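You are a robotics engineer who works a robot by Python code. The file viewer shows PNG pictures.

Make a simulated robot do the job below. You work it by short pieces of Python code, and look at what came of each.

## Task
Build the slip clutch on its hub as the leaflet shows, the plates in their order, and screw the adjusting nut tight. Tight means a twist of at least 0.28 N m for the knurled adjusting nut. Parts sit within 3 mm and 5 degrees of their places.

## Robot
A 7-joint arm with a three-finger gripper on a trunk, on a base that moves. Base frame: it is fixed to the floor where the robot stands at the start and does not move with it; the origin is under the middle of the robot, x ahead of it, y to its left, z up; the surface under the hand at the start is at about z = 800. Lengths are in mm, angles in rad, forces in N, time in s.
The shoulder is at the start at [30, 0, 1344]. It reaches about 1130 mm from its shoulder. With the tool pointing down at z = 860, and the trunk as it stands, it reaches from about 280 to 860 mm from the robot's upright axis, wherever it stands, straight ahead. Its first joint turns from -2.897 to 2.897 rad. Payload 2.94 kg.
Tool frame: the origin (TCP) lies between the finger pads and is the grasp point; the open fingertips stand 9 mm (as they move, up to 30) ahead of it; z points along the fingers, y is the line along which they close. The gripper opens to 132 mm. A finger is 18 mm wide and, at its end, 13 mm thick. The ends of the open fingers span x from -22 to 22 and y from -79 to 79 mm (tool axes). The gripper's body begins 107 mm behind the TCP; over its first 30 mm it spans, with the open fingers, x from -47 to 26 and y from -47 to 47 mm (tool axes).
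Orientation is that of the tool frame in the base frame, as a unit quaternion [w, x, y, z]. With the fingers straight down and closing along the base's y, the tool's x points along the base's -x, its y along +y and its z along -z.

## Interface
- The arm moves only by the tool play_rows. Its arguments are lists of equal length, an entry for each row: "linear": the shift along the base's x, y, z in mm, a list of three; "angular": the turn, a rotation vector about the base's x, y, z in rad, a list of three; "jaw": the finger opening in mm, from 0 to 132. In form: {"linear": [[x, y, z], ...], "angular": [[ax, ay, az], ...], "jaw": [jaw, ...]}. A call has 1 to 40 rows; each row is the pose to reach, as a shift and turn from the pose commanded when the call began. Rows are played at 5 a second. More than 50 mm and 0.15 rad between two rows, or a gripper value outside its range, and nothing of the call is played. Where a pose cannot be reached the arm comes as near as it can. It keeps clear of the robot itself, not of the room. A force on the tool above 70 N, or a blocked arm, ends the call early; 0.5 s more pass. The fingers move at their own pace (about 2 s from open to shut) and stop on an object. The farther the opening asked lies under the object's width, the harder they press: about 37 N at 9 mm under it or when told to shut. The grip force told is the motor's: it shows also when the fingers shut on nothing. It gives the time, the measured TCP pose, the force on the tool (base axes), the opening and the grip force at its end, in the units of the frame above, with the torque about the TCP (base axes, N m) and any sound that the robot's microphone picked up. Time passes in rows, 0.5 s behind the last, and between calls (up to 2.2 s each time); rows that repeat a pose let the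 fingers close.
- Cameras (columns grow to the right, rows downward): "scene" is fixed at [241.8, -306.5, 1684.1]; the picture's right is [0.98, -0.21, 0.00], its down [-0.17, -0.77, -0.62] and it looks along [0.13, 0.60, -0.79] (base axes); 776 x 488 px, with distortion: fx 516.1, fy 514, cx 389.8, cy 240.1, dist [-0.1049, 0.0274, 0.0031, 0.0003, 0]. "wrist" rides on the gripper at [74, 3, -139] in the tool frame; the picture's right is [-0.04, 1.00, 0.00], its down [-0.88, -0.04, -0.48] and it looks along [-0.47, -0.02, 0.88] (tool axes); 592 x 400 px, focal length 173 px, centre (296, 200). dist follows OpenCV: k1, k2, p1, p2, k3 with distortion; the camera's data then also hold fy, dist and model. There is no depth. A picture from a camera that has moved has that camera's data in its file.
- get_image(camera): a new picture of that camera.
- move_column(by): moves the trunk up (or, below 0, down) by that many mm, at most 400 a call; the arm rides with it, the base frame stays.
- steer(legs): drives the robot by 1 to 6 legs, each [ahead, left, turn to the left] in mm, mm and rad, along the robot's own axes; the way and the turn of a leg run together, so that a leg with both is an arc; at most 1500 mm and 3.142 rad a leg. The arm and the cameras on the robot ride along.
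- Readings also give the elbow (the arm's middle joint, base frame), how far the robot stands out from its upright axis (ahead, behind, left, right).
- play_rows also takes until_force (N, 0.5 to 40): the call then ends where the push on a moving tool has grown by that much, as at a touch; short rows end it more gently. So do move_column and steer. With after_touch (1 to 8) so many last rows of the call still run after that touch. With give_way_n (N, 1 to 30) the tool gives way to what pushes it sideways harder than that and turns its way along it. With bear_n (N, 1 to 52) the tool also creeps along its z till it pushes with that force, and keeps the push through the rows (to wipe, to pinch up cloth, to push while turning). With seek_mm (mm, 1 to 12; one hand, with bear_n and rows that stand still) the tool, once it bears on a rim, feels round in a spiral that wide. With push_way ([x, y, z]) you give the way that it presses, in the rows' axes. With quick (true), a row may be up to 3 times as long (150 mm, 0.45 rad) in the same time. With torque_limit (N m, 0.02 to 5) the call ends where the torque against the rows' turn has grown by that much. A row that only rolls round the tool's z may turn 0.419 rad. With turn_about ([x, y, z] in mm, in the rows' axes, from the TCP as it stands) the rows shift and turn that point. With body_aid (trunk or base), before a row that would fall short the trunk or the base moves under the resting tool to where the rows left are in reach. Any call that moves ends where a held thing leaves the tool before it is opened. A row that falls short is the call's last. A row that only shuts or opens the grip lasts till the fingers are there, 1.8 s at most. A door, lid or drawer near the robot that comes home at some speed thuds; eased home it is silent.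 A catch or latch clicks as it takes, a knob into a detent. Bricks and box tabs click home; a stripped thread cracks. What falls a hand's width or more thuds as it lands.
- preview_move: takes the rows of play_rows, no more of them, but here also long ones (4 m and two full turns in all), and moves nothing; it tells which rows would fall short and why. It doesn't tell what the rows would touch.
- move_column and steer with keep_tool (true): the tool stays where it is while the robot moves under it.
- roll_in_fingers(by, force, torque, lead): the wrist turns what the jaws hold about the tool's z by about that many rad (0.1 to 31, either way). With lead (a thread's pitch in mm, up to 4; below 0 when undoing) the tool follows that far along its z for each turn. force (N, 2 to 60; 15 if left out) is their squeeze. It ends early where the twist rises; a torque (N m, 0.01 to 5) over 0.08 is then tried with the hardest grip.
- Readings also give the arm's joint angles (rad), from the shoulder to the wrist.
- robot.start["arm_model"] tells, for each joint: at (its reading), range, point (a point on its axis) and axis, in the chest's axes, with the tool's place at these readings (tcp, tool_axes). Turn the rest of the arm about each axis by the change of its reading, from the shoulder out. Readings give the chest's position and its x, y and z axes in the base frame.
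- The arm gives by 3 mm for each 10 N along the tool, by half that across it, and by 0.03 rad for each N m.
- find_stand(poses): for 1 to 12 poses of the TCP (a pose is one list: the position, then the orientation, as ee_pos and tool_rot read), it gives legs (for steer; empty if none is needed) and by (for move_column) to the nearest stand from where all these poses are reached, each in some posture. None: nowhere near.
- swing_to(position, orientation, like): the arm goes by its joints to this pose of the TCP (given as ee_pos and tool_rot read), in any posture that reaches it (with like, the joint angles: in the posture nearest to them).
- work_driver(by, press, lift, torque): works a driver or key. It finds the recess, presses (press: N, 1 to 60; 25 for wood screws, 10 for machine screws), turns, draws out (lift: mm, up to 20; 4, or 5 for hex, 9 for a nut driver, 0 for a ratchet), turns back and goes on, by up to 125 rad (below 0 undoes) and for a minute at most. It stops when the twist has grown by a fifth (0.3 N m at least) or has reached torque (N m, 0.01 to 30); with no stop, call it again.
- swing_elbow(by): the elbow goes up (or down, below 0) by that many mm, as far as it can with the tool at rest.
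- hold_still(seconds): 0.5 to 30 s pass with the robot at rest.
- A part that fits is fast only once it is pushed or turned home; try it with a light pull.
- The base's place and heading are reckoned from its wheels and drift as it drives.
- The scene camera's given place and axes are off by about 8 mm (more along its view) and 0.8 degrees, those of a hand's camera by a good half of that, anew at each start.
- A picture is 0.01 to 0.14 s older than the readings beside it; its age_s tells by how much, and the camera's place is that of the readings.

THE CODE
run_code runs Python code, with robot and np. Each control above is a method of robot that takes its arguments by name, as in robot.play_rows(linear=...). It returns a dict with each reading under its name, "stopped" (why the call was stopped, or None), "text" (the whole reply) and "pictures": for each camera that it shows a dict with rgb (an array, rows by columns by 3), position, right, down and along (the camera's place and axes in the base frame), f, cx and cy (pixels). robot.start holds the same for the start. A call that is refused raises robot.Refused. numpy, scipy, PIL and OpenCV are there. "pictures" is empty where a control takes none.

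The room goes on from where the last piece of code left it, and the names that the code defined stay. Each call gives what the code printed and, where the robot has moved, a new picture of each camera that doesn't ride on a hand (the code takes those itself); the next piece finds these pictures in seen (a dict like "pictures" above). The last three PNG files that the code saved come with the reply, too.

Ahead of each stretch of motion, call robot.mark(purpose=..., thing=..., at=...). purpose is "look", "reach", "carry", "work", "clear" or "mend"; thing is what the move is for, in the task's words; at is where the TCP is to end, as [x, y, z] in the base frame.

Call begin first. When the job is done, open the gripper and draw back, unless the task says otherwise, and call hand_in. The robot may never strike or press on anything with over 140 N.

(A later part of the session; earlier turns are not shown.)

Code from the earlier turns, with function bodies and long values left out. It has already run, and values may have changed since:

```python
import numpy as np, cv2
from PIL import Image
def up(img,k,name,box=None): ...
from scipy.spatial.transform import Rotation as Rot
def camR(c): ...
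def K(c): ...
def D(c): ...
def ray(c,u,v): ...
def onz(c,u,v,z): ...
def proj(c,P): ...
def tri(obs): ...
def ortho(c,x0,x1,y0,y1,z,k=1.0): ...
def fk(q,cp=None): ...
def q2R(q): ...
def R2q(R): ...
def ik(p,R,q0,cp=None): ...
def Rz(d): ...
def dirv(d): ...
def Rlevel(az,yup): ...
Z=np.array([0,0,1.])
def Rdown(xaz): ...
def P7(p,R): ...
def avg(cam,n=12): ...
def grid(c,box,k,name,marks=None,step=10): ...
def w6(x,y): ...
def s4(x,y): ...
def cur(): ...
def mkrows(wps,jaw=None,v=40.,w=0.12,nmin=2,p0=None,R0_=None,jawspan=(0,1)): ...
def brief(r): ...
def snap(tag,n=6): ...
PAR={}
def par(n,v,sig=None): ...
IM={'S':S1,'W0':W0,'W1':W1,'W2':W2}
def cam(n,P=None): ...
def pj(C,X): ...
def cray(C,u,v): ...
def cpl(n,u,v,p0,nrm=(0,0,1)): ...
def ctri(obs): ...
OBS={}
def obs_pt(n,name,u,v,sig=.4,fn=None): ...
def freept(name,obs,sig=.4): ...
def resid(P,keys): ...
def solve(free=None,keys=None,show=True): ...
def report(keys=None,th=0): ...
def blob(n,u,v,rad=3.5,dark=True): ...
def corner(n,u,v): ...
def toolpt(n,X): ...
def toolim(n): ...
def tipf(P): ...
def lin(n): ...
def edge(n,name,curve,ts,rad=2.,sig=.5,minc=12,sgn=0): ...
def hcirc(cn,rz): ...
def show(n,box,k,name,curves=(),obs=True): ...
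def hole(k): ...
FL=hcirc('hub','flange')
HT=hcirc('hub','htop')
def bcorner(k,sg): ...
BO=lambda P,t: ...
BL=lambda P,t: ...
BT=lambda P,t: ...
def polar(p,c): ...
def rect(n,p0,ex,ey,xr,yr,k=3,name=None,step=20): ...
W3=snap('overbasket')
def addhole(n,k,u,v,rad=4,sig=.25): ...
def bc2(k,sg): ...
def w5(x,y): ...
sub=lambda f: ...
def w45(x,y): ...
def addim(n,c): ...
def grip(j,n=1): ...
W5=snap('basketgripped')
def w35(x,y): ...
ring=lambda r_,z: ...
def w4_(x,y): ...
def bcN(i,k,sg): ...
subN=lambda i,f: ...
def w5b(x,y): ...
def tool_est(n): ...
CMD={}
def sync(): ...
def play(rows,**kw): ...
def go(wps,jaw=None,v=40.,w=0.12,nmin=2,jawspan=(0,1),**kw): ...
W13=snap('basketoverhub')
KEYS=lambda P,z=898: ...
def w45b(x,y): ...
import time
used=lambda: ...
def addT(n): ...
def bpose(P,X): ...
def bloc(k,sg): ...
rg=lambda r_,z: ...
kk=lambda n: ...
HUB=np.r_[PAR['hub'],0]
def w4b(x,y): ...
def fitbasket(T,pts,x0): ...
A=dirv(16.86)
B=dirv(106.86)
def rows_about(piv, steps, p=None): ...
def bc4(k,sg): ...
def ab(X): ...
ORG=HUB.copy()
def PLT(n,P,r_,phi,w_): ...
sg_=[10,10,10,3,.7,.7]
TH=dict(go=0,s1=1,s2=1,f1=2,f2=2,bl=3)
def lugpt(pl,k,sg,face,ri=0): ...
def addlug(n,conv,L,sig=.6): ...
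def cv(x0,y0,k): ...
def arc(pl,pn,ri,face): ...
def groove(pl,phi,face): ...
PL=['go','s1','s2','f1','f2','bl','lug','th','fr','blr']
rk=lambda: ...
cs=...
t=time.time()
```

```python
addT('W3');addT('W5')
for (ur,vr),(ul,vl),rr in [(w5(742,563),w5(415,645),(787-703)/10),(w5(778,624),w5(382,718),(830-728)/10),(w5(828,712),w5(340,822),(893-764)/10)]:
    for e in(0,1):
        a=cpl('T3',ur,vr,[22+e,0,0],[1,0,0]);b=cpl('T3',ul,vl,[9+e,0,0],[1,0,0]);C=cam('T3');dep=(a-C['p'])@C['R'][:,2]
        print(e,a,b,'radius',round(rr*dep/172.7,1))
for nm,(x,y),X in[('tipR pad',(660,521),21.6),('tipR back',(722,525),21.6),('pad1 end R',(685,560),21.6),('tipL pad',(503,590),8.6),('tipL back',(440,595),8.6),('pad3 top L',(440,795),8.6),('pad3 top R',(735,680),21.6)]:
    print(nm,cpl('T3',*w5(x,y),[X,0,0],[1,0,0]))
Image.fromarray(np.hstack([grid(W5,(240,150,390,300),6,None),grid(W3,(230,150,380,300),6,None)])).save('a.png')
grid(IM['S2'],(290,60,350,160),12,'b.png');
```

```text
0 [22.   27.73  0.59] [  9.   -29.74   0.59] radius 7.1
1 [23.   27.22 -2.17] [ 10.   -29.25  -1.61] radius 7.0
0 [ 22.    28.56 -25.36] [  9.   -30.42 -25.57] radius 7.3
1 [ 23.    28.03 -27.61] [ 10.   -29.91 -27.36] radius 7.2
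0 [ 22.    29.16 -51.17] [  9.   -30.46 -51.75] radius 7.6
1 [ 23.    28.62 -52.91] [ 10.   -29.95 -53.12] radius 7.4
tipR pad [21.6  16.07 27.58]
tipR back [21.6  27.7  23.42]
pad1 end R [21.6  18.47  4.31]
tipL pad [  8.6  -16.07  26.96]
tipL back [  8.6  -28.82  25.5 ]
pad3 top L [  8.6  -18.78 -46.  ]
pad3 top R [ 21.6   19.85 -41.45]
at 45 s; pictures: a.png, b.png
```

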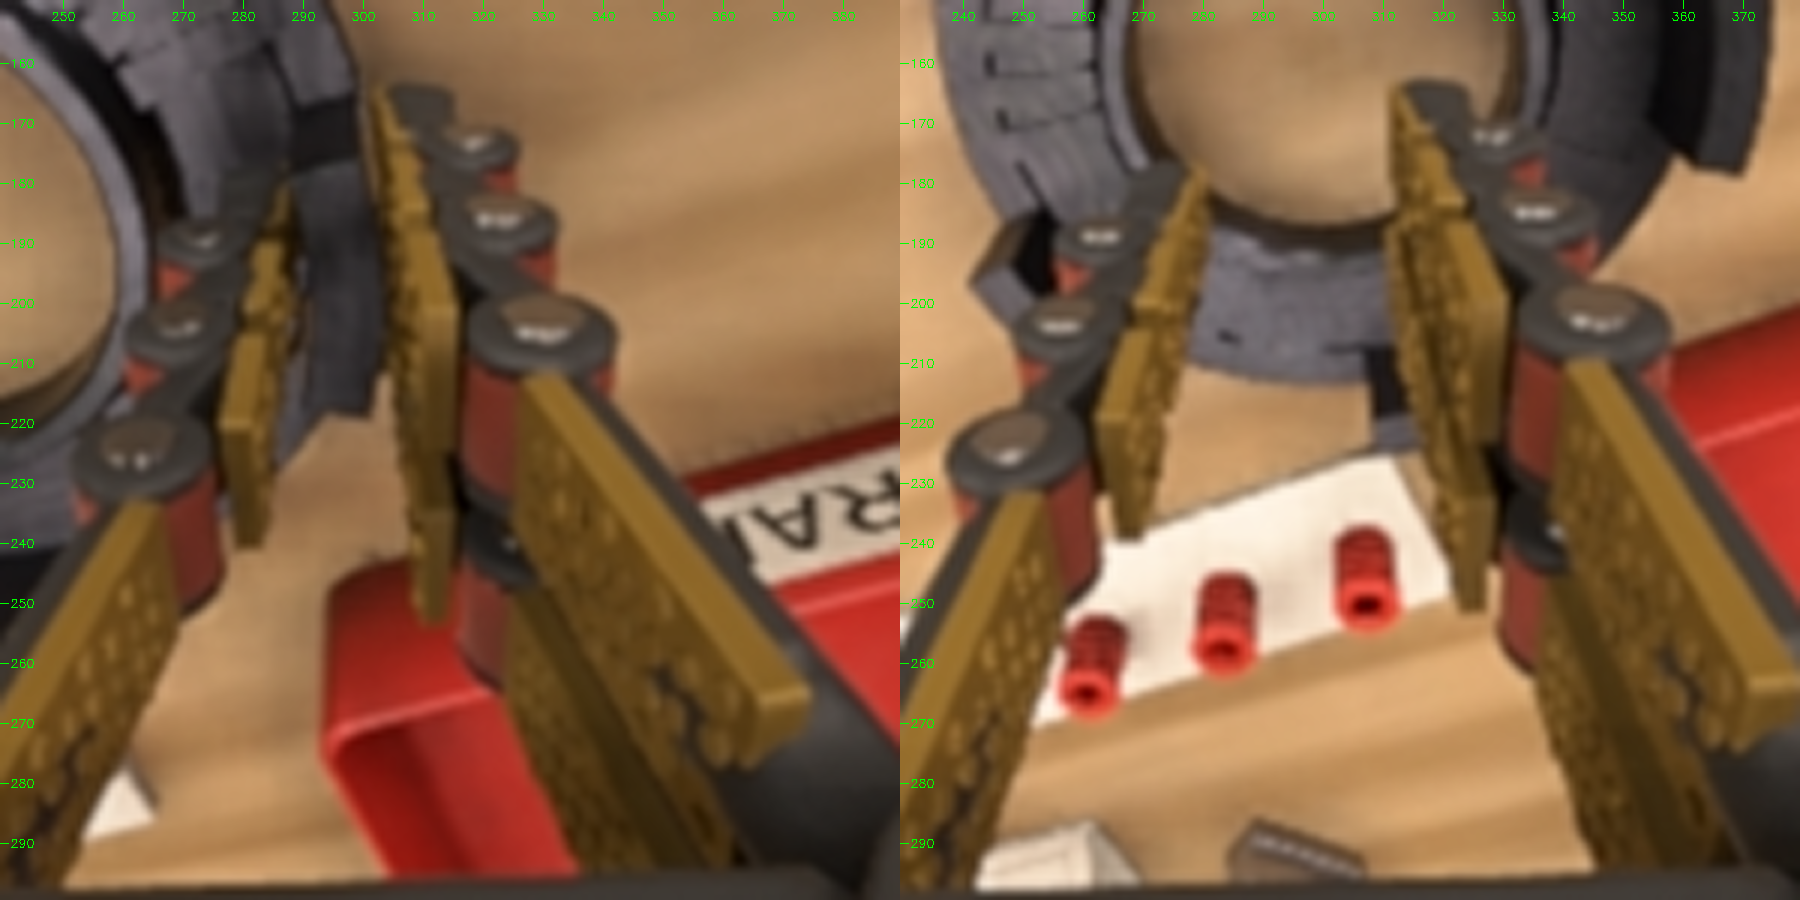

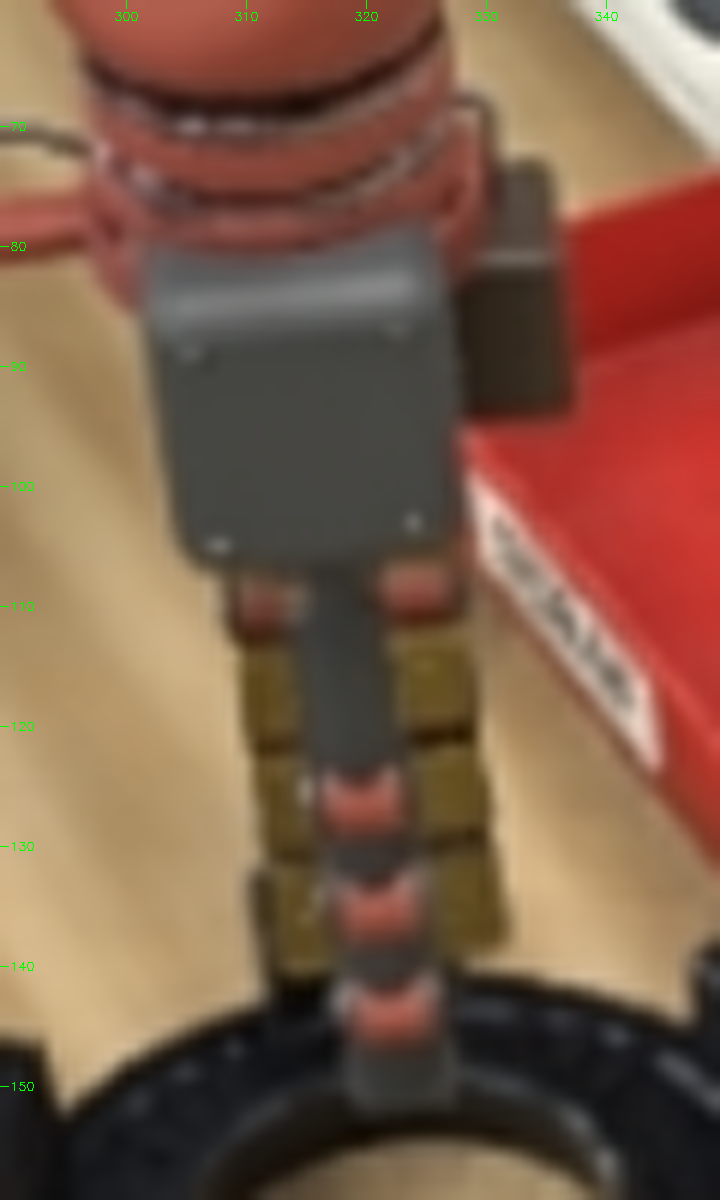

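```python
def Wp(a,b,z): return ORG+a*A+b*B+z*Z
RD=Rdown(196.86)
sync()
gg=Wp(15,-217.2,892.3+83)
robot.mark(purpose='reach',thing='gold plate',at=gg.tolist())
p=CMD['p']
r=go([(HUB+Z*950,Rdown(197)),(Wp(4,-40,1020),RD),(Wp(12,-160,1040),RD),(gg+Z*47,RD)],jaw=17.5,v=40,jawspan=(.25,1))
W18=snap('overgold');addim('W18',W18)
def lugpts(pl): return np.vstack([lugpt(pl,k,s_,f,ri)(PAR) for k in(-1,0,1) for s_ in(1,-1) for f in(1,-1) for ri in(0,1)])
show('W18',(150,60,450,300),4.5,'w.png',[lugpts('go'),lugpts('s1'),lugpts('s2'),arc('f2','fr',0,1),arc('f2','fr',0,-1)]);
```

```text
t 48.0 p [397.3, 86.4, 1021.6] F [-0.4, 0.6, 0.6] T [-0.01, 0.0, -0.02] w 18.4 g 0.0 q [0.297, 0.248, 0.525, 1.546, 0.0, 0.819, -0.592] stop None
   ["joints allow a turn about the tool's z of: [3.491, -2.269]"]
   meas-cmd [ 1.15 -3.86 -0.7 ] [ 0.02 -0.11  0.05]
at 48 s; pictures: scene, w.png
```

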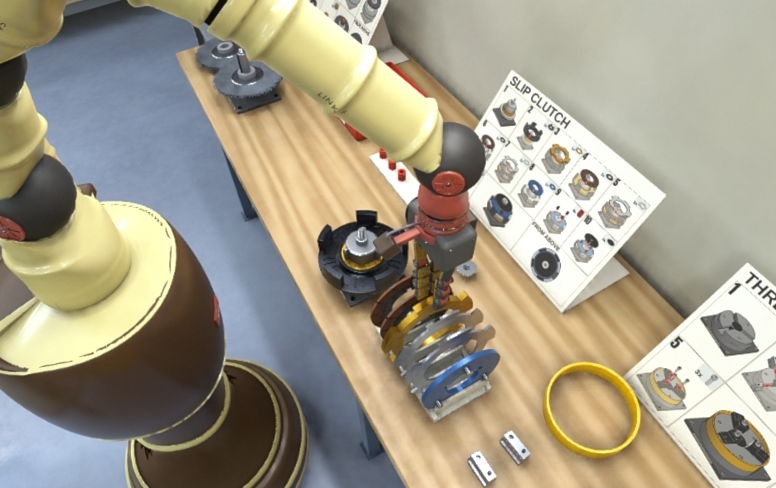

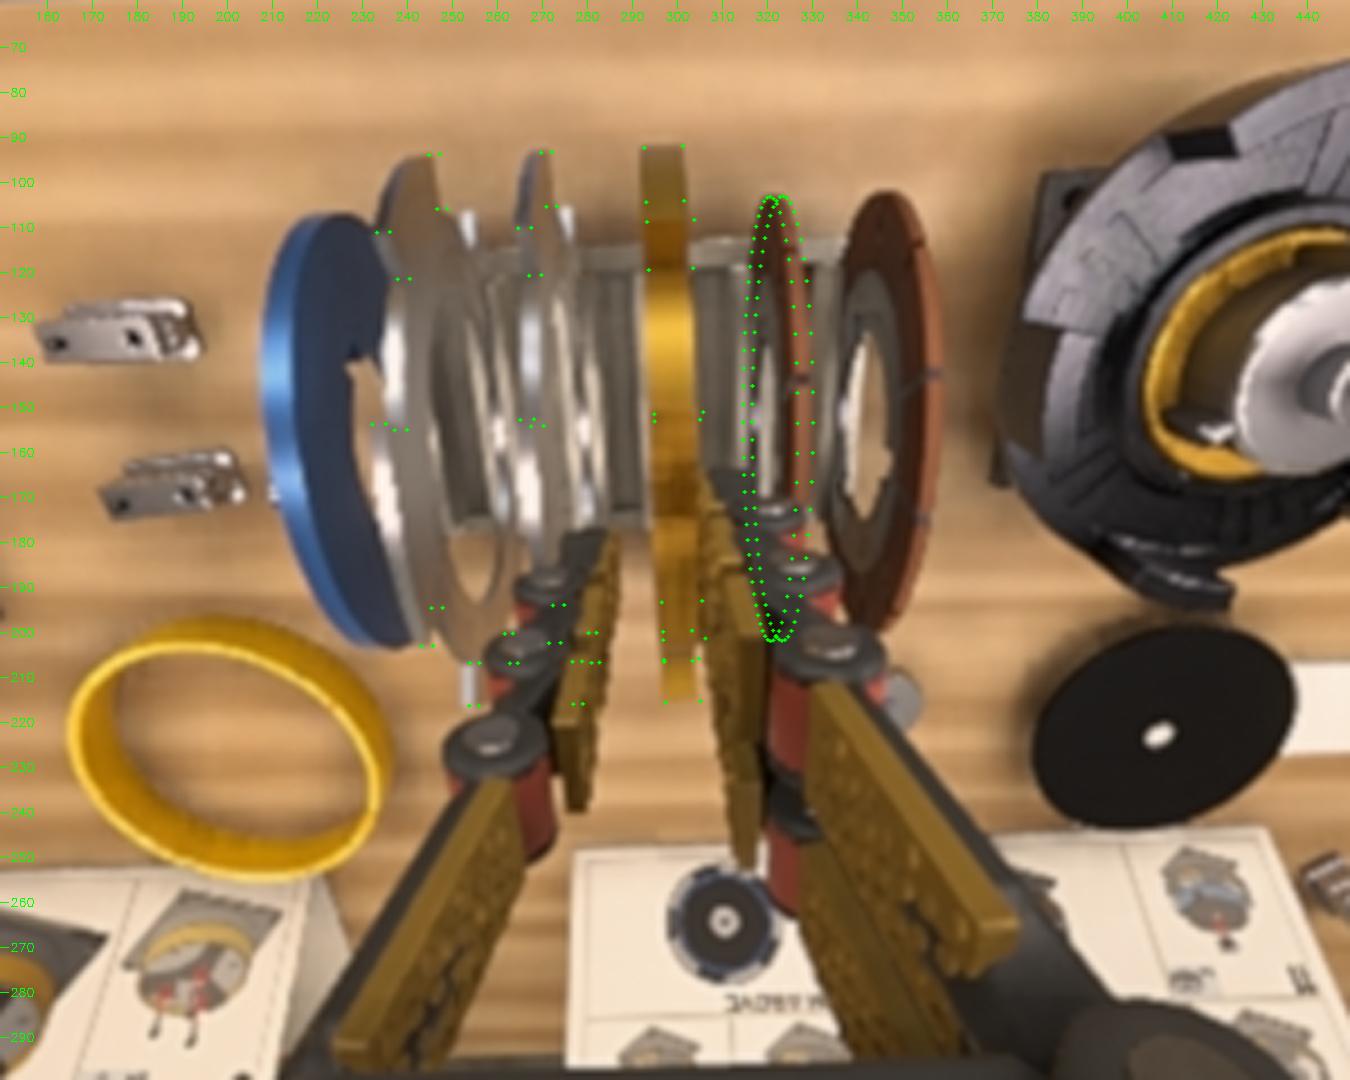

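```python
addlug('W18',cv(150,60,4.5),[('go',1,1,1,0,(683,145)),('go',1,1,-1,0,(641,146)),('go',-1,1,-1,0,(663,702)),('go',-1,1,1,0,(697,700)),('s2',1,1,1,0,(436,155)),('s2',-1,1,-1,0,(461,707)),('s2',-1,1,1,0,(476,707)),('s1',1,1,1,0,(549,150))])
for it in range(2):
    edge('W18','gom',arc('go','lug',0,-1),np.r_[-18:19:5,54:90:5],minc=15);edge('W18','gop',arc('go','lug',0,1),np.r_[54:90:5,12:20:3],minc=15)
    edge('W18','f1o',arc('f1','fr',0,1),np.r_[10:100:7],minc=15);edge('W18','f1m',arc('f1','fr',0,-1),np.r_[110:140:6],minc=15)
    edge('W18','f2o',arc('f2','fr',0,1),np.r_[15:100:7],minc=15)
    edge('W18','blm',arc('bl','blr',0,-1),np.r_[-40:80:7],minc=15);edge('W18','blo',arc('bl','blr',0,1),np.r_[90:115:5],minc=15)
    edge('W18','s2m',arc('s2','lug',0,-1),np.r_[54:90:6],minc=15);edge('W18','s1m',arc('s1','lug',0,-1),np.r_[54:90:6],minc=15)
    solve(free=PL+['dp_W18'],keys=rk(),show=bool(it))
report(kk('W18'))
pe,Re=tool_est('W18');print(ab(pe),ab(cur()[0]),Rot.from_matrix(Re@RD.T).as_rotvec(degrees=True))
```

```text
go [15.01, -217.13, 892.02, 0.09, -0.19, 0.04] +- [0.18, 0.37, 0.27, 0.16, 0.28, 0.18]
s1 [14.96, -251.55, 891.34, -0.07, 0.32, 0.31] +- [0.3, 0.56, 0.37, 0.23, 0.45, 0.3]
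s2 [14.47, -285.12, 891.14, -0.24, 1.47, 0.4] +- [0.24, 0.36, 0.31, 0.2, 0.36, 0.23]
f1 [14.62, -147.0, 881.13, -4.98, 0.53, 0.18] +- [0.2, 0.26, 0.28, 3.33, 0.24, 0.23]
f2 [14.7, -182.52, 881.15, -0.61, -0.22, -0.08] +- [0.27, 0.64, 0.45, 9.73, 0.47, 0.38]
bl [13.76, -321.85, 880.97, 0.01, -0.09, -0.01] +- [0.26, 0.22, 0.41, 2.99, 0.23, 0.16]
lug [88.6, 74.44, 53.34, 19.98] +- [0.18, 0.37, 0.23, 0.08]
th [11.73, 3.38, 3.84, 8.14] +- [0.22, 0.3, 0.31, 0.45]
fr [74.37, 32.99, 51.3] +- [0.3, 0.5, 0.36]
blr [73.82, 31.5, 55.0] +- [0.37, 2.0, 5.0]
dp_W18 [-0.22, 0.51, 0.15, 0.0, 0.0, 0.0] +- [0.42, 0.4, 0.35, 0.0, 0.0, 0.0]
[(('W18', 'go1110'), 2, 0.54), (('W18', 'go11-10'), 2, 0.38), (('W18', 'go-11-10'), 2, 0.19), (('W18', 'go-1110'), 2, 0.14), (('W18', 's21110'), 2, 0.04), (('W18', 's2-11-10'), 2, 0.79), (('W18', 's2-1110'), 2, 0.24), (('W18', 's11110'), 2, 0.34), (('W18', 'gom'), 11, 0.55), (('W18', 'gop'), 9, 0.16), (('W18', 'f1o'), 6, 0.12), (('W18', 'f1m'), 5, 0.19), (('W18', 'f2o'), 9, 0.43), (('W18', 'blm'), 18, 0.23), (('W18', 'blo'), 5, 0.14), (('W18', 's2m'), 6, 0.21), (('W18', 's1m'), 6, 0.15)]
[[  14.7 -221.1 1020.4]] [[  15.  -221.2 1021.6]] [-0.02  0.    0.07]
at 48 s; pictures: none, as the robot has not moved
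```

```python
def resync(n,wt=.6):
    pe,Re=tool_est(n);p,R=cur();CMD['p']=wt*pe+(1-wt)*p;CMD['R']=Rot.from_rotvec(wt*Rot.from_matrix(Re@R.T).as_rotvec()).as_matrix()@R
resync('W18')
gg=Wp(15,-217.1,892+83)
r=go([(gg+Z*40,RD),(gg+Z*30,RD),(gg,RD)],v=5,until_force=6)
W19=snap('atgold');addim('W19',W19)
show('W19',(150,20,450,300),4,'w.png',[lugpts('go'),lugpts('s1'),lugpts('s2')]);
```

```text
t 50.5 p [396.8, 90.1, 974.1] F [-0.5, -0.6, -0.6] T [0.01, -0.01, 0.01] w 18.4 g 0.0 q [0.29, 0.297, 0.564, 1.543, 0.0, 0.735, -0.585] stop None
   ["joints allow a turn about the tool's z of: [3.491, -2.443]"]
   meas-cmd [ 0.68 -0.25 -0.9 ] [0.   0.   0.05]
at 51 s; pictures: scene, w.png
```

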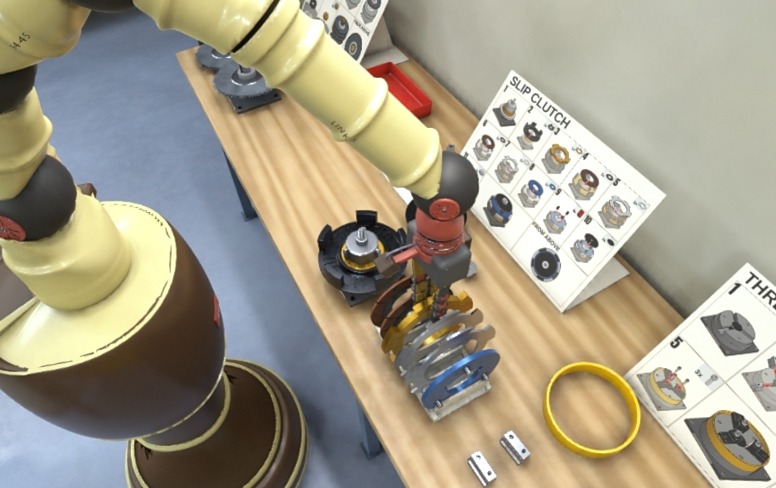

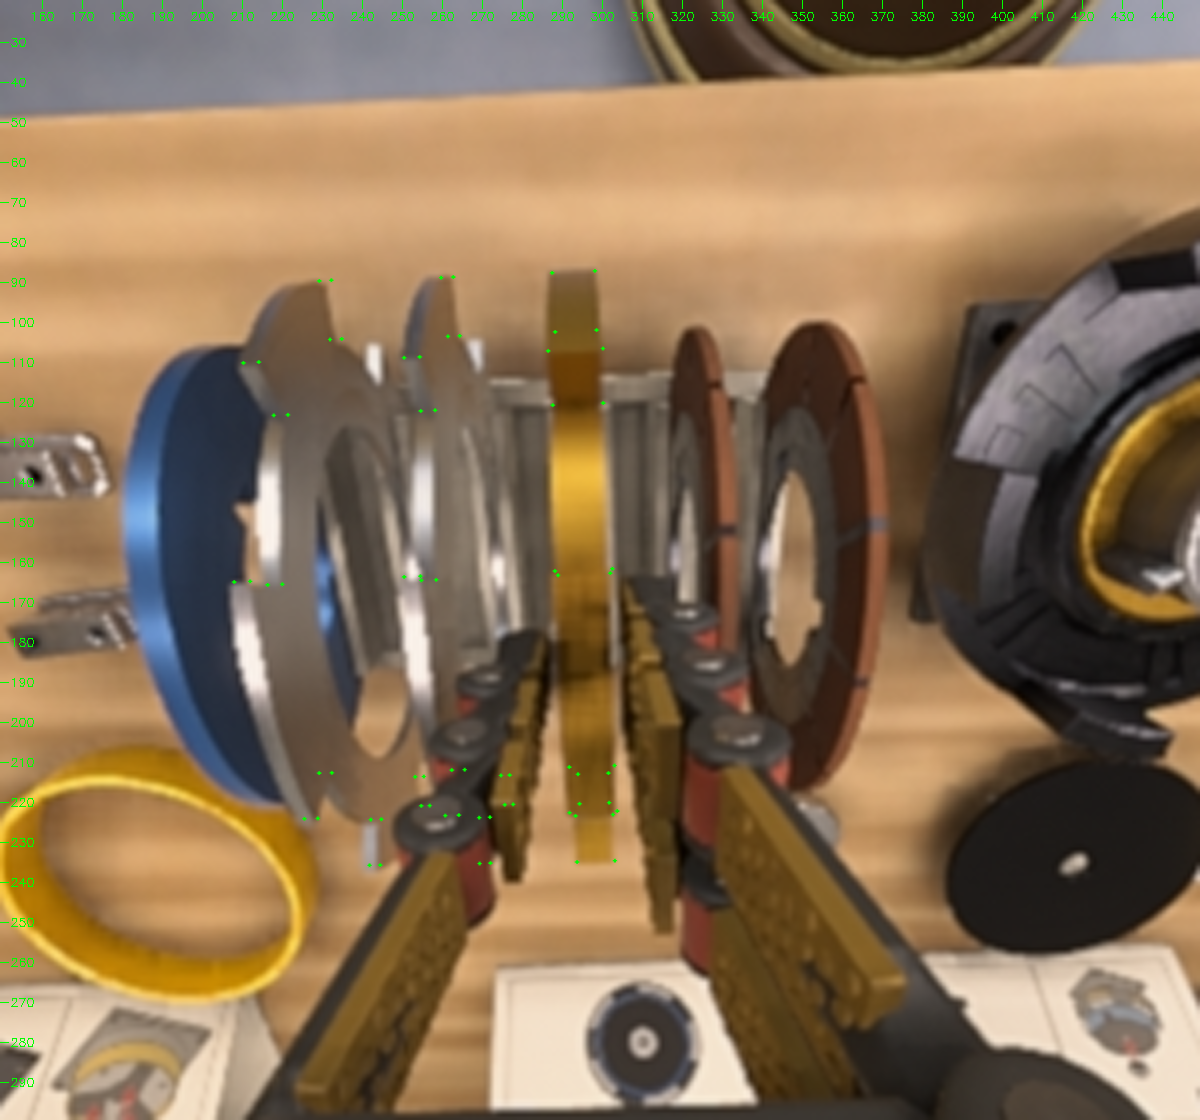

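```python
addlug('W19',cv(150,20,4),[('go',1,1,1,0,(597,269)),('go',1,1,-1,0,(548,271)),('go',-1,1,-1,0,(575,863)),('go',-1,1,1,0,(612,862)),('go',1,-1,1,0,(601,351)),('go',1,-1,-1,0,(547,353)),('go',0,-1,-1,0,(568,816)),('go',0,-1,1,0,(615,815)),
  ('s2',1,1,1,0,(324,279)),('s2',0,1,-1,0,(230,585)),('s2',1,-1,-1,0,(240,364)),('s2',-1,1,-1,0,(363,869)),('s2',-1,1,1,0,(378,869)),('s1',1,1,1,0,(452,274))])
for it in range(2):
    edge('W19','gom',arc('go','lug',0,-1),np.r_[54:90:5],minc=15);edge('W19','gop',arc('go','lug',0,1),np.r_[54:90:5],minc=15)
    edge('W19','f1o',arc('f1','fr',0,1),np.r_[0:100:7],minc=15);edge('W19','f1m',arc('f1','fr',0,-1),np.r_[110:140:6],minc=15)
    edge('W19','f2o',arc('f2','fr',0,1),np.r_[25:100:7],minc=15);edge('W19','f2m',arc('f2','fr',0,-1),np.r_[110:140:6],minc=15)
    edge('W19','blm',arc('bl','blr',0,-1),np.r_[-40:80:7],minc=15);edge('W19','blo',arc('bl','blr',0,1),np.r_[90:115:5],minc=15)
    edge('W19','s2m',arc('s2','lug',0,-1),np.r_[54:90:6,-15:20:6],minc=15);edge('W19','s1m',arc('s1','lug',0,-1),np.r_[54:90:6],minc=15)
    solve(free=PL+['dp_W18','dp_W19'],keys=rk(),show=bool(it))
def platepose(n):
    a,b,z,sp,l1,l2=PAR[n]
    # plate frame: X to the top mark, Z = up side (-B), Y = Z x X
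    M=Rot.from_rotvec(np.radians(l1)*A+np.radians(l2)*Z).as_matrix()@Rot.from_rotvec(-B*np.radians(sp)).as_matrix()@np.array([Z,-A,-B]).T
    return Wp(a,b,z),M
pe,Re=tool_est('W19');c_,M_=platepose('go');H0=(Re.T@(c_-pe),Re.T@M_);print(H0)
robot.mark(purpose='reach',thing='gold plate',at=gg.tolist())
r=grip(0)
W20=snap('goldgrip');addim('W20',W20)
Image.fromarray(np.hstack([grid(W19,(240,70,350,260),6,None),grid(W20,(240,70,350,260),6,None)])).save('a.png')
```

```text
go [14.92, -217.16, 891.95, 0.01, -0.17, -0.0] +- [0.16, 0.31, 0.25, 0.15, 0.24, 0.14]
s1 [14.86, -251.55, 891.37, -0.13, 0.32, 0.23] +- [0.25, 0.53, 0.34, 0.22, 0.41, 0.28]
s2 [14.57, -285.33, 891.1, -0.21, 1.56, 0.36] +- [0.21, 0.33, 0.29, 0.18, 0.28, 0.18]
f1 [14.57, -146.98, 881.43, -4.22, 0.32, 0.09] +- [0.19, 0.24, 0.25, 3.09, 0.2, 0.21]
f2 [14.65, -182.0, 881.3, -0.74, 0.15, 0.07] +- [0.23, 0.39, 0.37, 9.75, 0.27, 0.31]
bl [13.89, -321.78, 880.91, 0.06, 0.02, -0.03] +- [0.23, 0.21, 0.38, 2.99, 0.22, 0.15]
lug [88.57, 74.43, 53.32, 19.95] +- [0.15, 0.36, 0.22, 0.07]
th [11.68, 3.54, 3.84, 8.16] +- [0.16, 0.25, 0.26, 0.38]
fr [74.29, 32.65, 51.23] +- [0.25, 0.47, 0.32]
blr [73.96, 31.5, 55.0] +- [0.31, 2.0, 5.0]
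dp_W18 [-0.26, 0.41, 0.34, 0.0, 0.0, 0.0] +- [0.42, 0.38, 0.33, 0.0, 0.0, 0.0]
dp_W19 [-0.05, 0.09, -1.14, -0.0, 0.0, 0.0] +- [0.36, 0.34, 0.26, 0.0, 0.0, 0.0]
(array([ 1.29, -0.27, 81.22]), array([[ 0.,  1.,  0.],
       [ 0.,  0., -1.],
       [-1.,  0., -0.]]))
t 51.5 p [396.0, 90.3, 974.1] F [-0.1, 0.0, -0.6] T [-0.01, 0.01, 0.14] w 12.1 g 36.5 q [0.29, 0.297, 0.565, 1.545, 0.0, 0.733, -0.578] stop None
   ['mean force: [0.12, 0.06, 0.21]', "joints allow a turn about the tool's z of: [3.491, -2.443]"]
   meas-cmd [-0.12 -0.05 -0.9 ] [-0.02  0.11 -0.31]
at 52 s; pictures: scene, a.png
```

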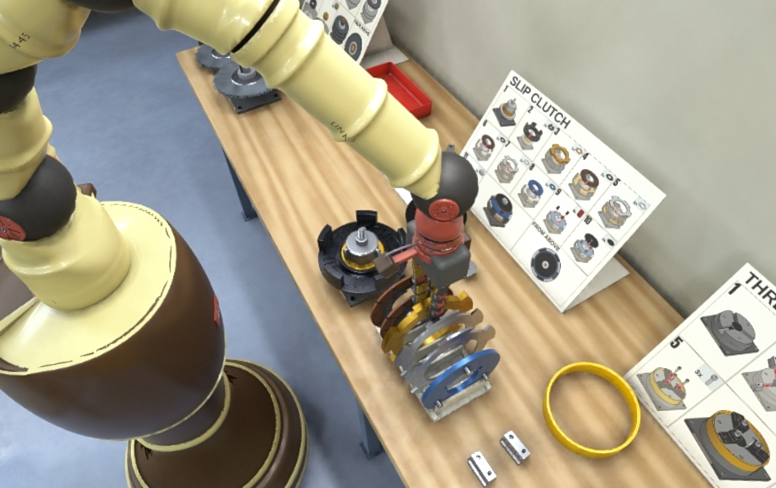

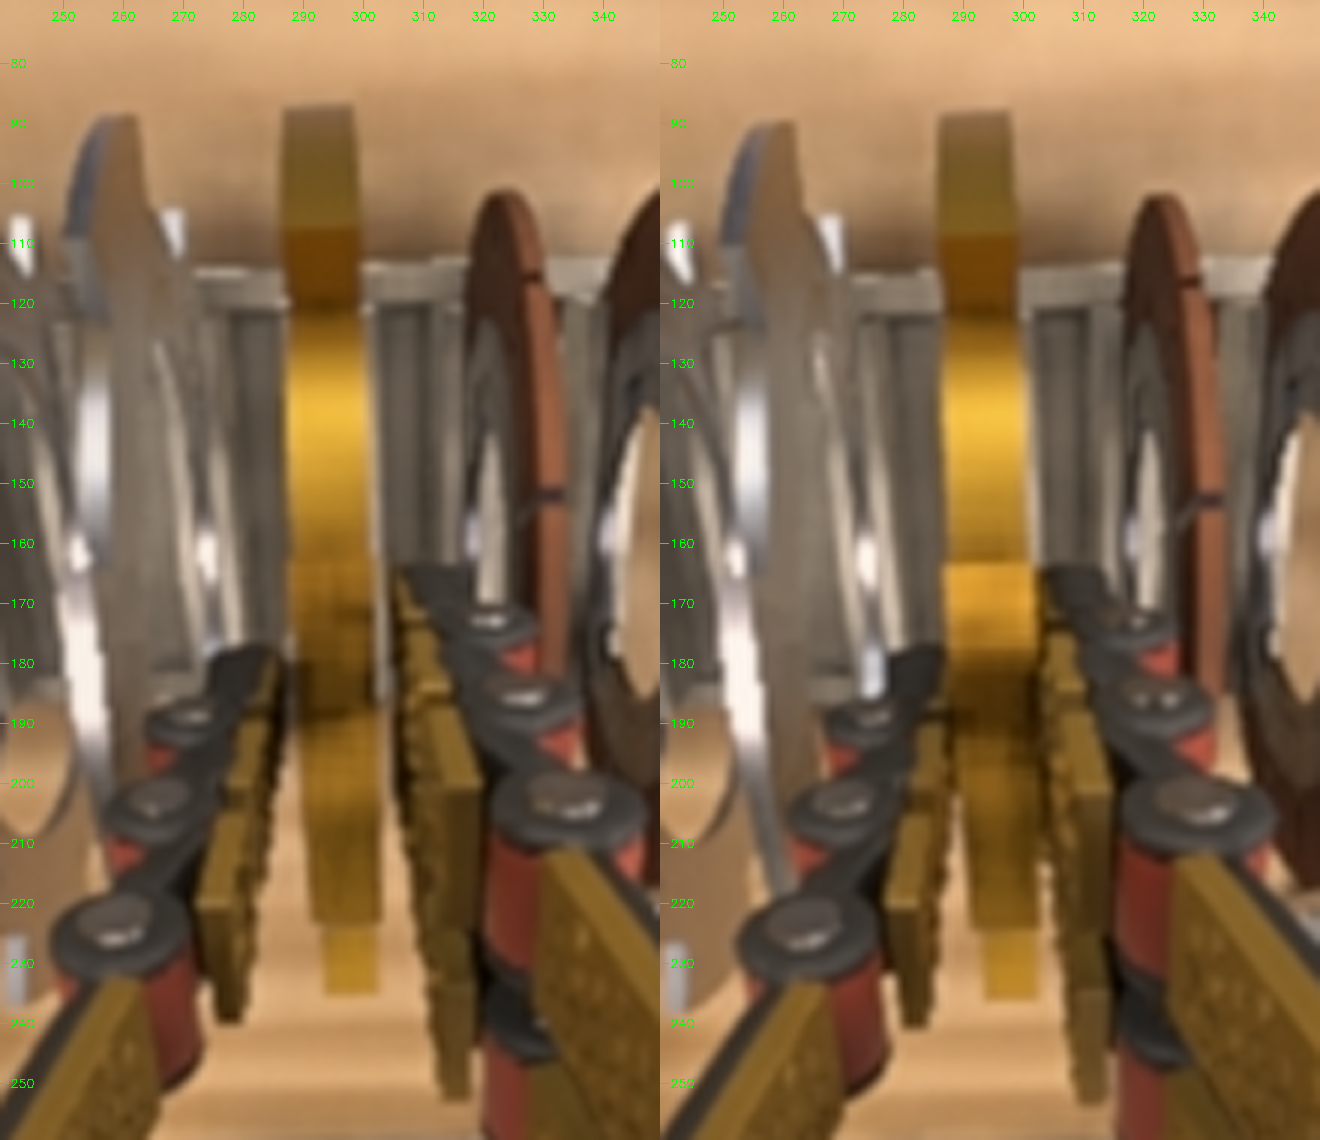

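```python
INRACK=['s1','s2','f1','f2','bl']
def clearance(rows,H,rad=89,p0=None,R0c=None):
    p0=CMD['p'] if p0 is None else p0;R0c=CMD['R'] if R0c is None else R0c
    L=np.vstack([[0,0,0],rows['linear']]);Aa=np.vstack([[0,0,0],rows['angular']]);out=[]
    pts=np.array([np.r_[r_*dirv(a)[:2],0] for r_ in(rad,rad*.6) for a in range(0,360,5)])@H[1].T+H[0]
    for i in range(1,len(L)):
        m=1e9
        for f in(.25,.5,.75,1):
            l=L[i-1]*(1-f)+L[i]*f;a=Aa[i-1]*(1-f)+Aa[i]*f
            X=ab(p0+l+pts@(Rot.from_rotvec(a).as_matrix()@R0c).T)
            for n in INRACK:
                c=PAR[n];R_=89 if n[0] in'sg' else 75
                m=min(m,np.hypot(np.clip(np.hypot(X[:,0]-c[0],X[:,2]-c[2])-R_,0,None),X[:,1]-c[1]).min())
            m=min(m,np.hypot(np.clip(np.hypot(X[:,0],X[:,1])-6,0,None),np.clip(X[:,2]-939,0,None)).min())
        out.append(round(m))
    return out
def toolfor(c,R,H): return np.array(c)-R@H[0]
def slerp(Ra,Rb,f): return Rot.from_rotvec(f*Rot.from_matrix(Rb@Ra.T).as_rotvec()).as_matrix()@Ra
RL=Rlevel(-70,0)
H=H0
wps=[(toolfor(Wp(15,-217,892+70),RD,H),RD),(toolfor(Wp(15,-217,892+150),RD,H),RD)]
for f,c in[(.12,(14,-205,1078)),(.4,(10,-150,1075)),(.7,(5,-70,1030)),(1,(0,0,970))]:
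    R_=slerp(RD,RL,f);wps.append((toolfor(Wp(*c),R_,H),R_))
rows=mkrows(wps,None,v=38,w=.11,p0=CMD['p'],R0_=CMD['R']);print(len(rows['jaw']),clearance(rows,H))
pv=robot.preview_move(**rows);print(pv['text'])
dn=mkrows(wps+[(toolfor(Wp(0,0,884),RL,H),RL)],None,v=45,w=.14,p0=CMD['p'],R0_=CMD['R']);print(robot.preview_move(**dn)['text'])
```

```text
20 [34, 34, 34, 34, 30, 29, 30, 33, 37, 44, 51, 47, 43, 40, 33, 32, 33, 38, 48, 56]
every row is in reach
every row is in reach
at 52 s; pictures: scene
```

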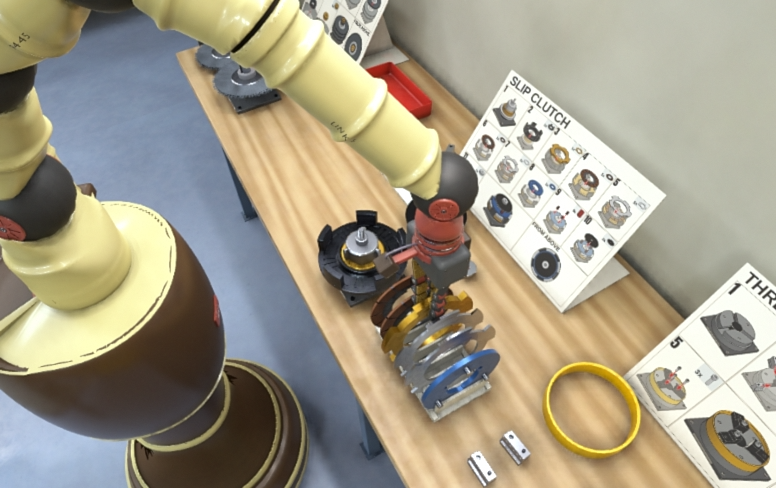

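```python
robot.mark(purpose='carry',thing='gold plate',at=toolfor(Wp(0,0,884),RL,H).tolist())
r=go([(CMD['p']+Z*12,RD)]+wps[:4],v=34,w=.1)
W21=snap('goldcarry');addim('W21',W21)
Image.fromarray(np.hstack([grid(W20,(240,70,350,260),5,None),grid(W21,(240,70,350,260),5,None)])).save('a.png')
```

```text
t 55.3 p [357.5, 201.1, 1139.9] F [-0.2, 0.4, -10.6] T [0.52, 0.12, 0.01] w 12.1 g 36.9 q [-0.195, -0.096, 0.592, 1.77, -0.778, 0.946, 0.38] stop None
   ["joints allow a turn about the tool's z of: [2.618, -3.491]"]
   meas-cmd [-0.04  2.21 -0.66] [ 0.74  0.31 -0.04]
at 55 s; pictures: scene, a.png
```

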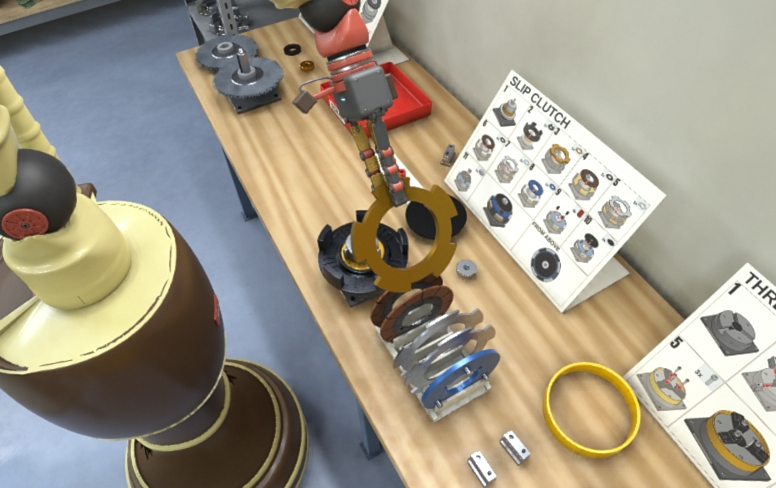

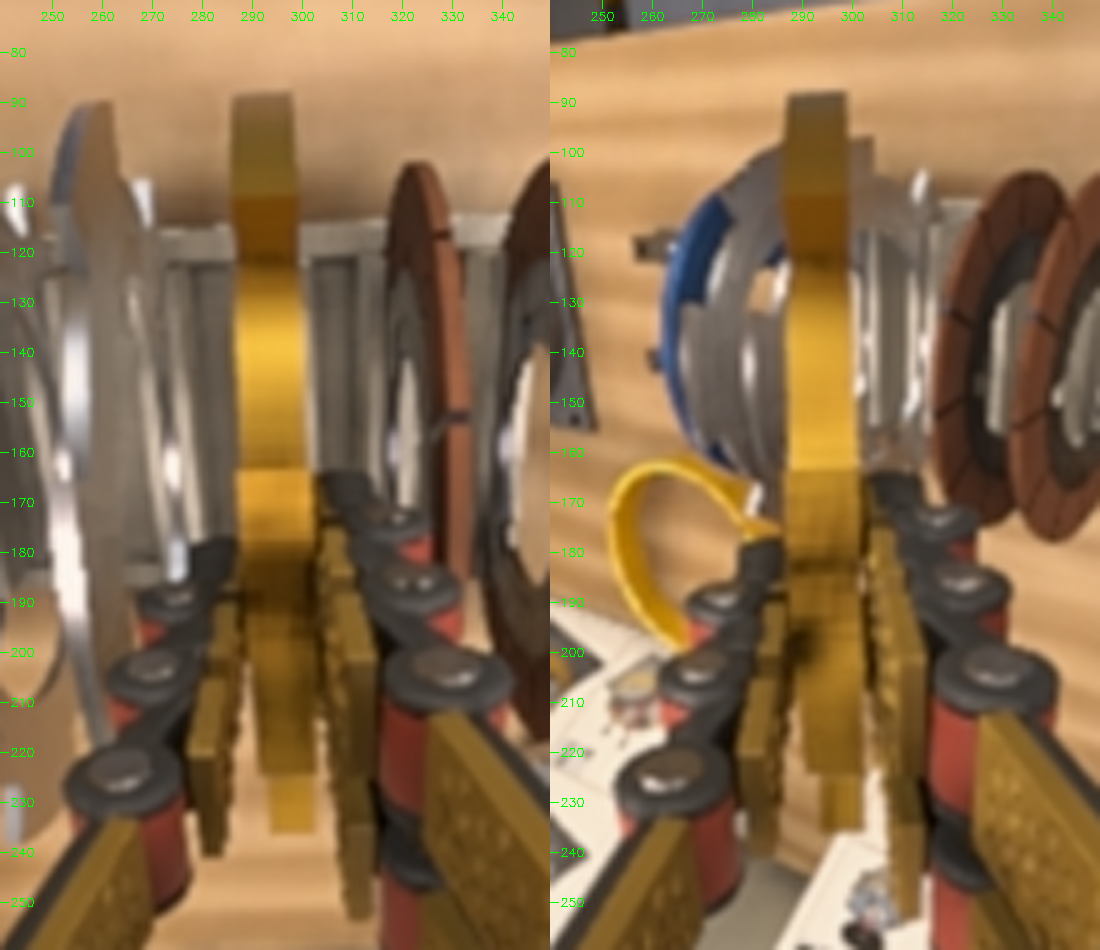

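```python
r=go(wps[4:],v=26,w=.08)
W22=snap('goldlevel');addim('W22',W22);S4=avg('scene',8);addim('S4',S4)
def basketpts(): return np.vstack([bc4(k,s_)(PAR) for k in range(5) for s_ in(1,-1)])
show('W22',(150,40,450,300),4.5,'w.png',[basketpts(),HT,FL]);
grid(S4,(290,130,440,310),6,'s.png');
```

```text
t 58.5 p [292.8, 371.4, 967.6] F [0.5, -0.1, -11.2] T [0.85, 0.28, 0.01] w 12.1 g 36.5 q [-0.805, 0.592, 0.88, 1.386, -1.126, 1.676, 1.323] stop None
   ["joints allow a turn about the tool's z of: [1.745, -4.363]"]
   meas-cmd [ 0.57  0.87 -2.13] [ 1.02  0.26 -0.05]
at 59 s; pictures: scene, w.png, s.png
```

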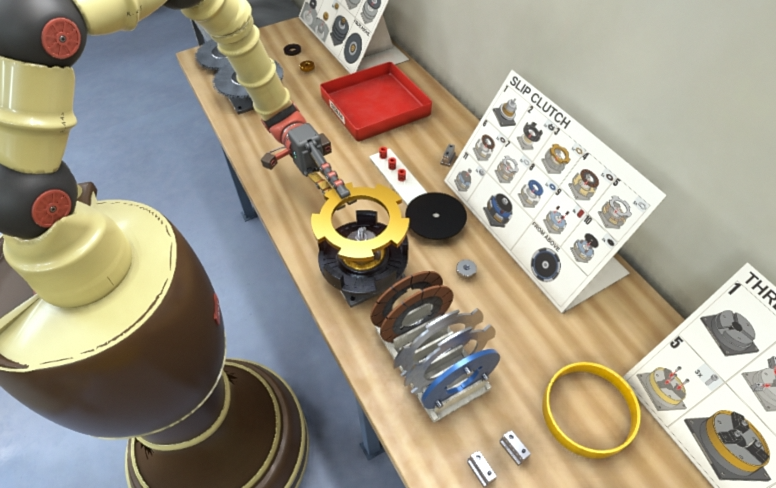

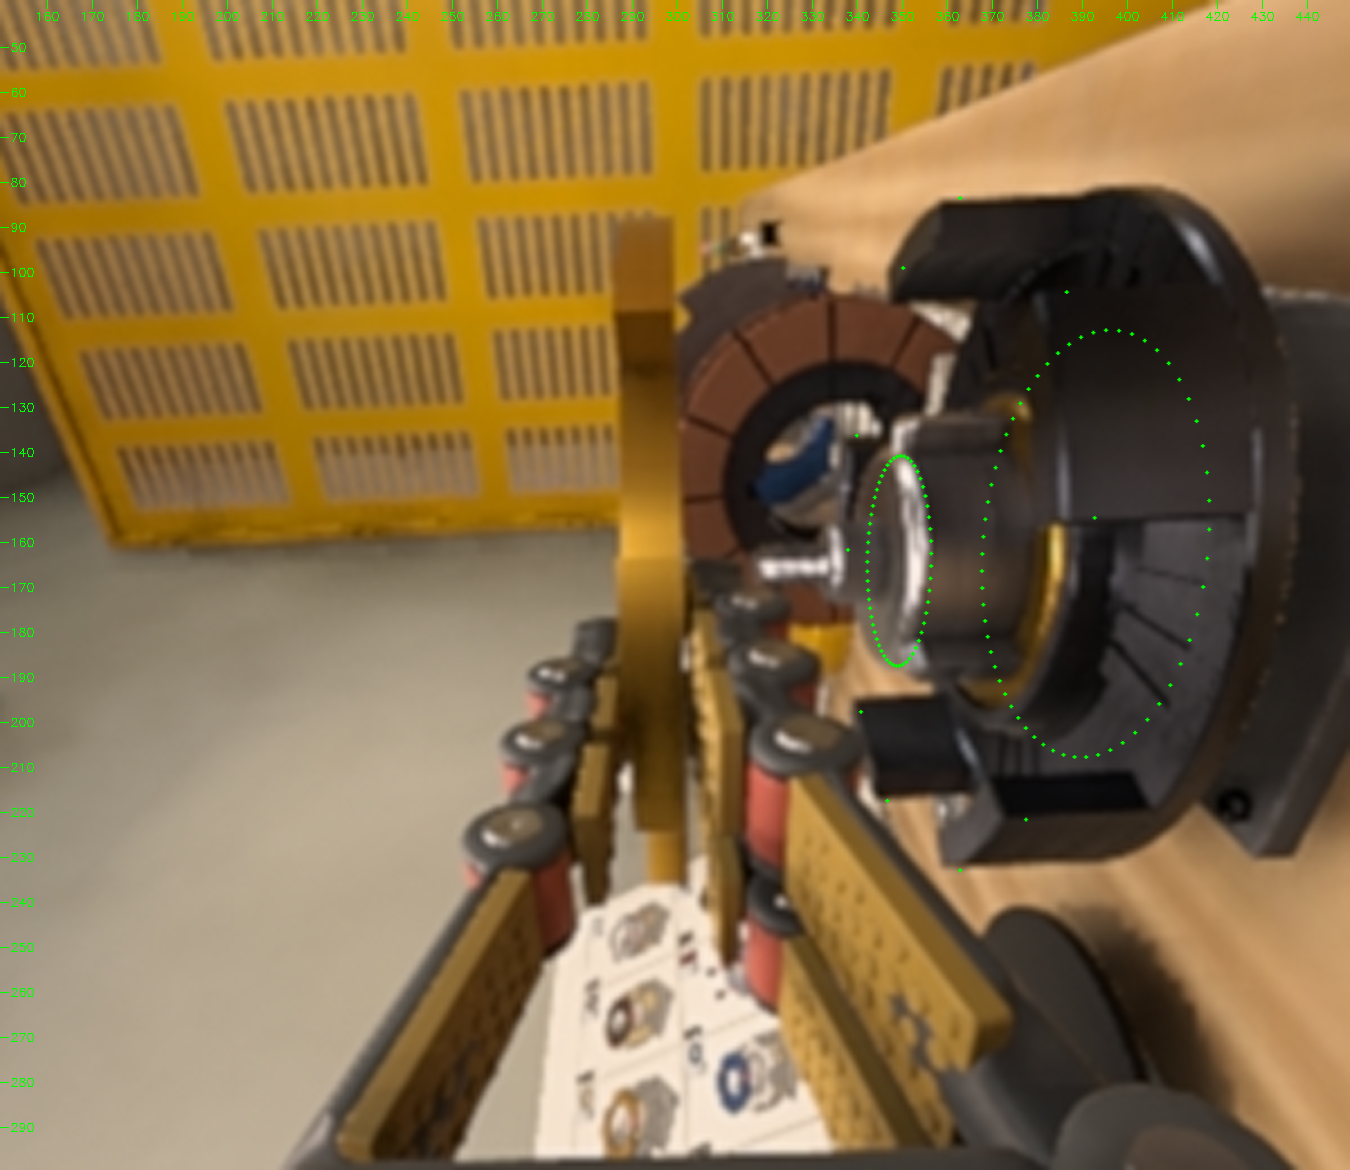

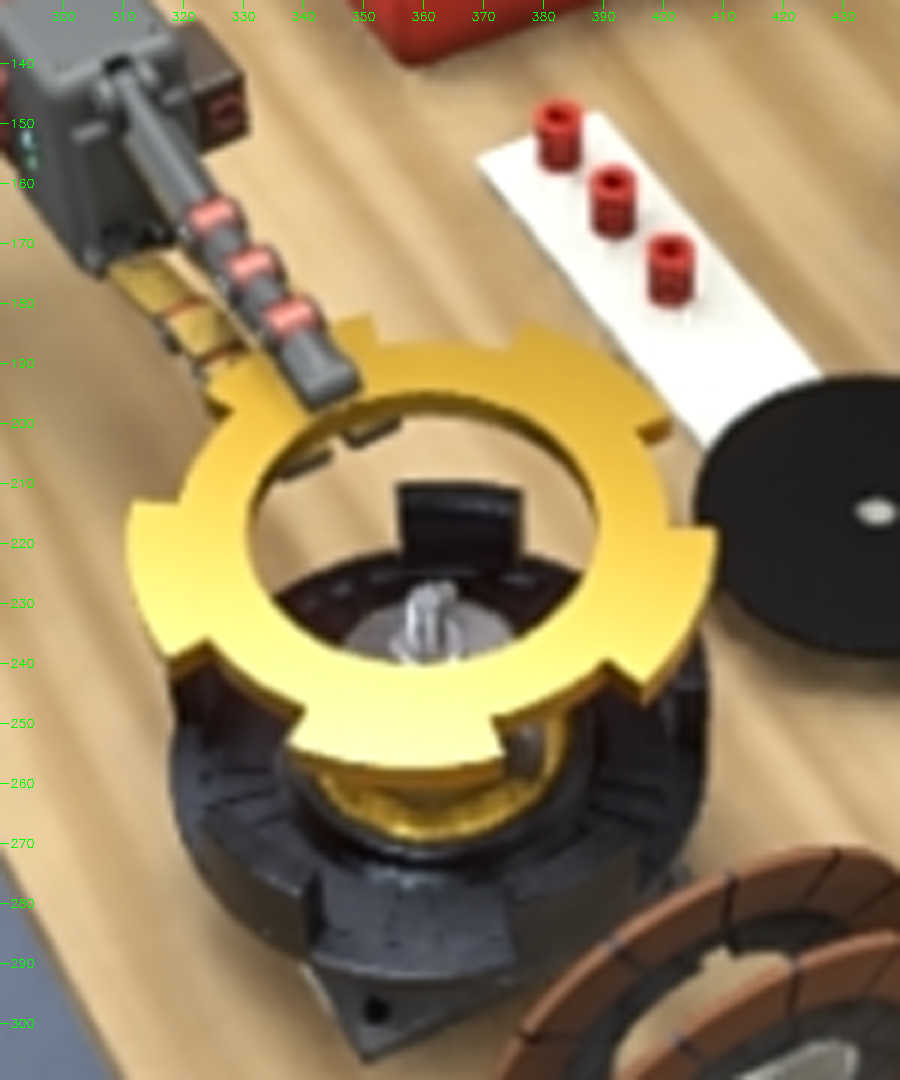

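```python
def gam(c,g=.55):
    d=dict(c);d['rgb']=(255*(c['rgb']/255.)**g).astype(np.uint8);return d
grid(gam(W22),(300,70,450,245),8,'a.png');
grid(gam(S4,.7),(300,175,420,310),10,'b.png');
```

```text
at 59 s; pictures: a.png, b.png
```

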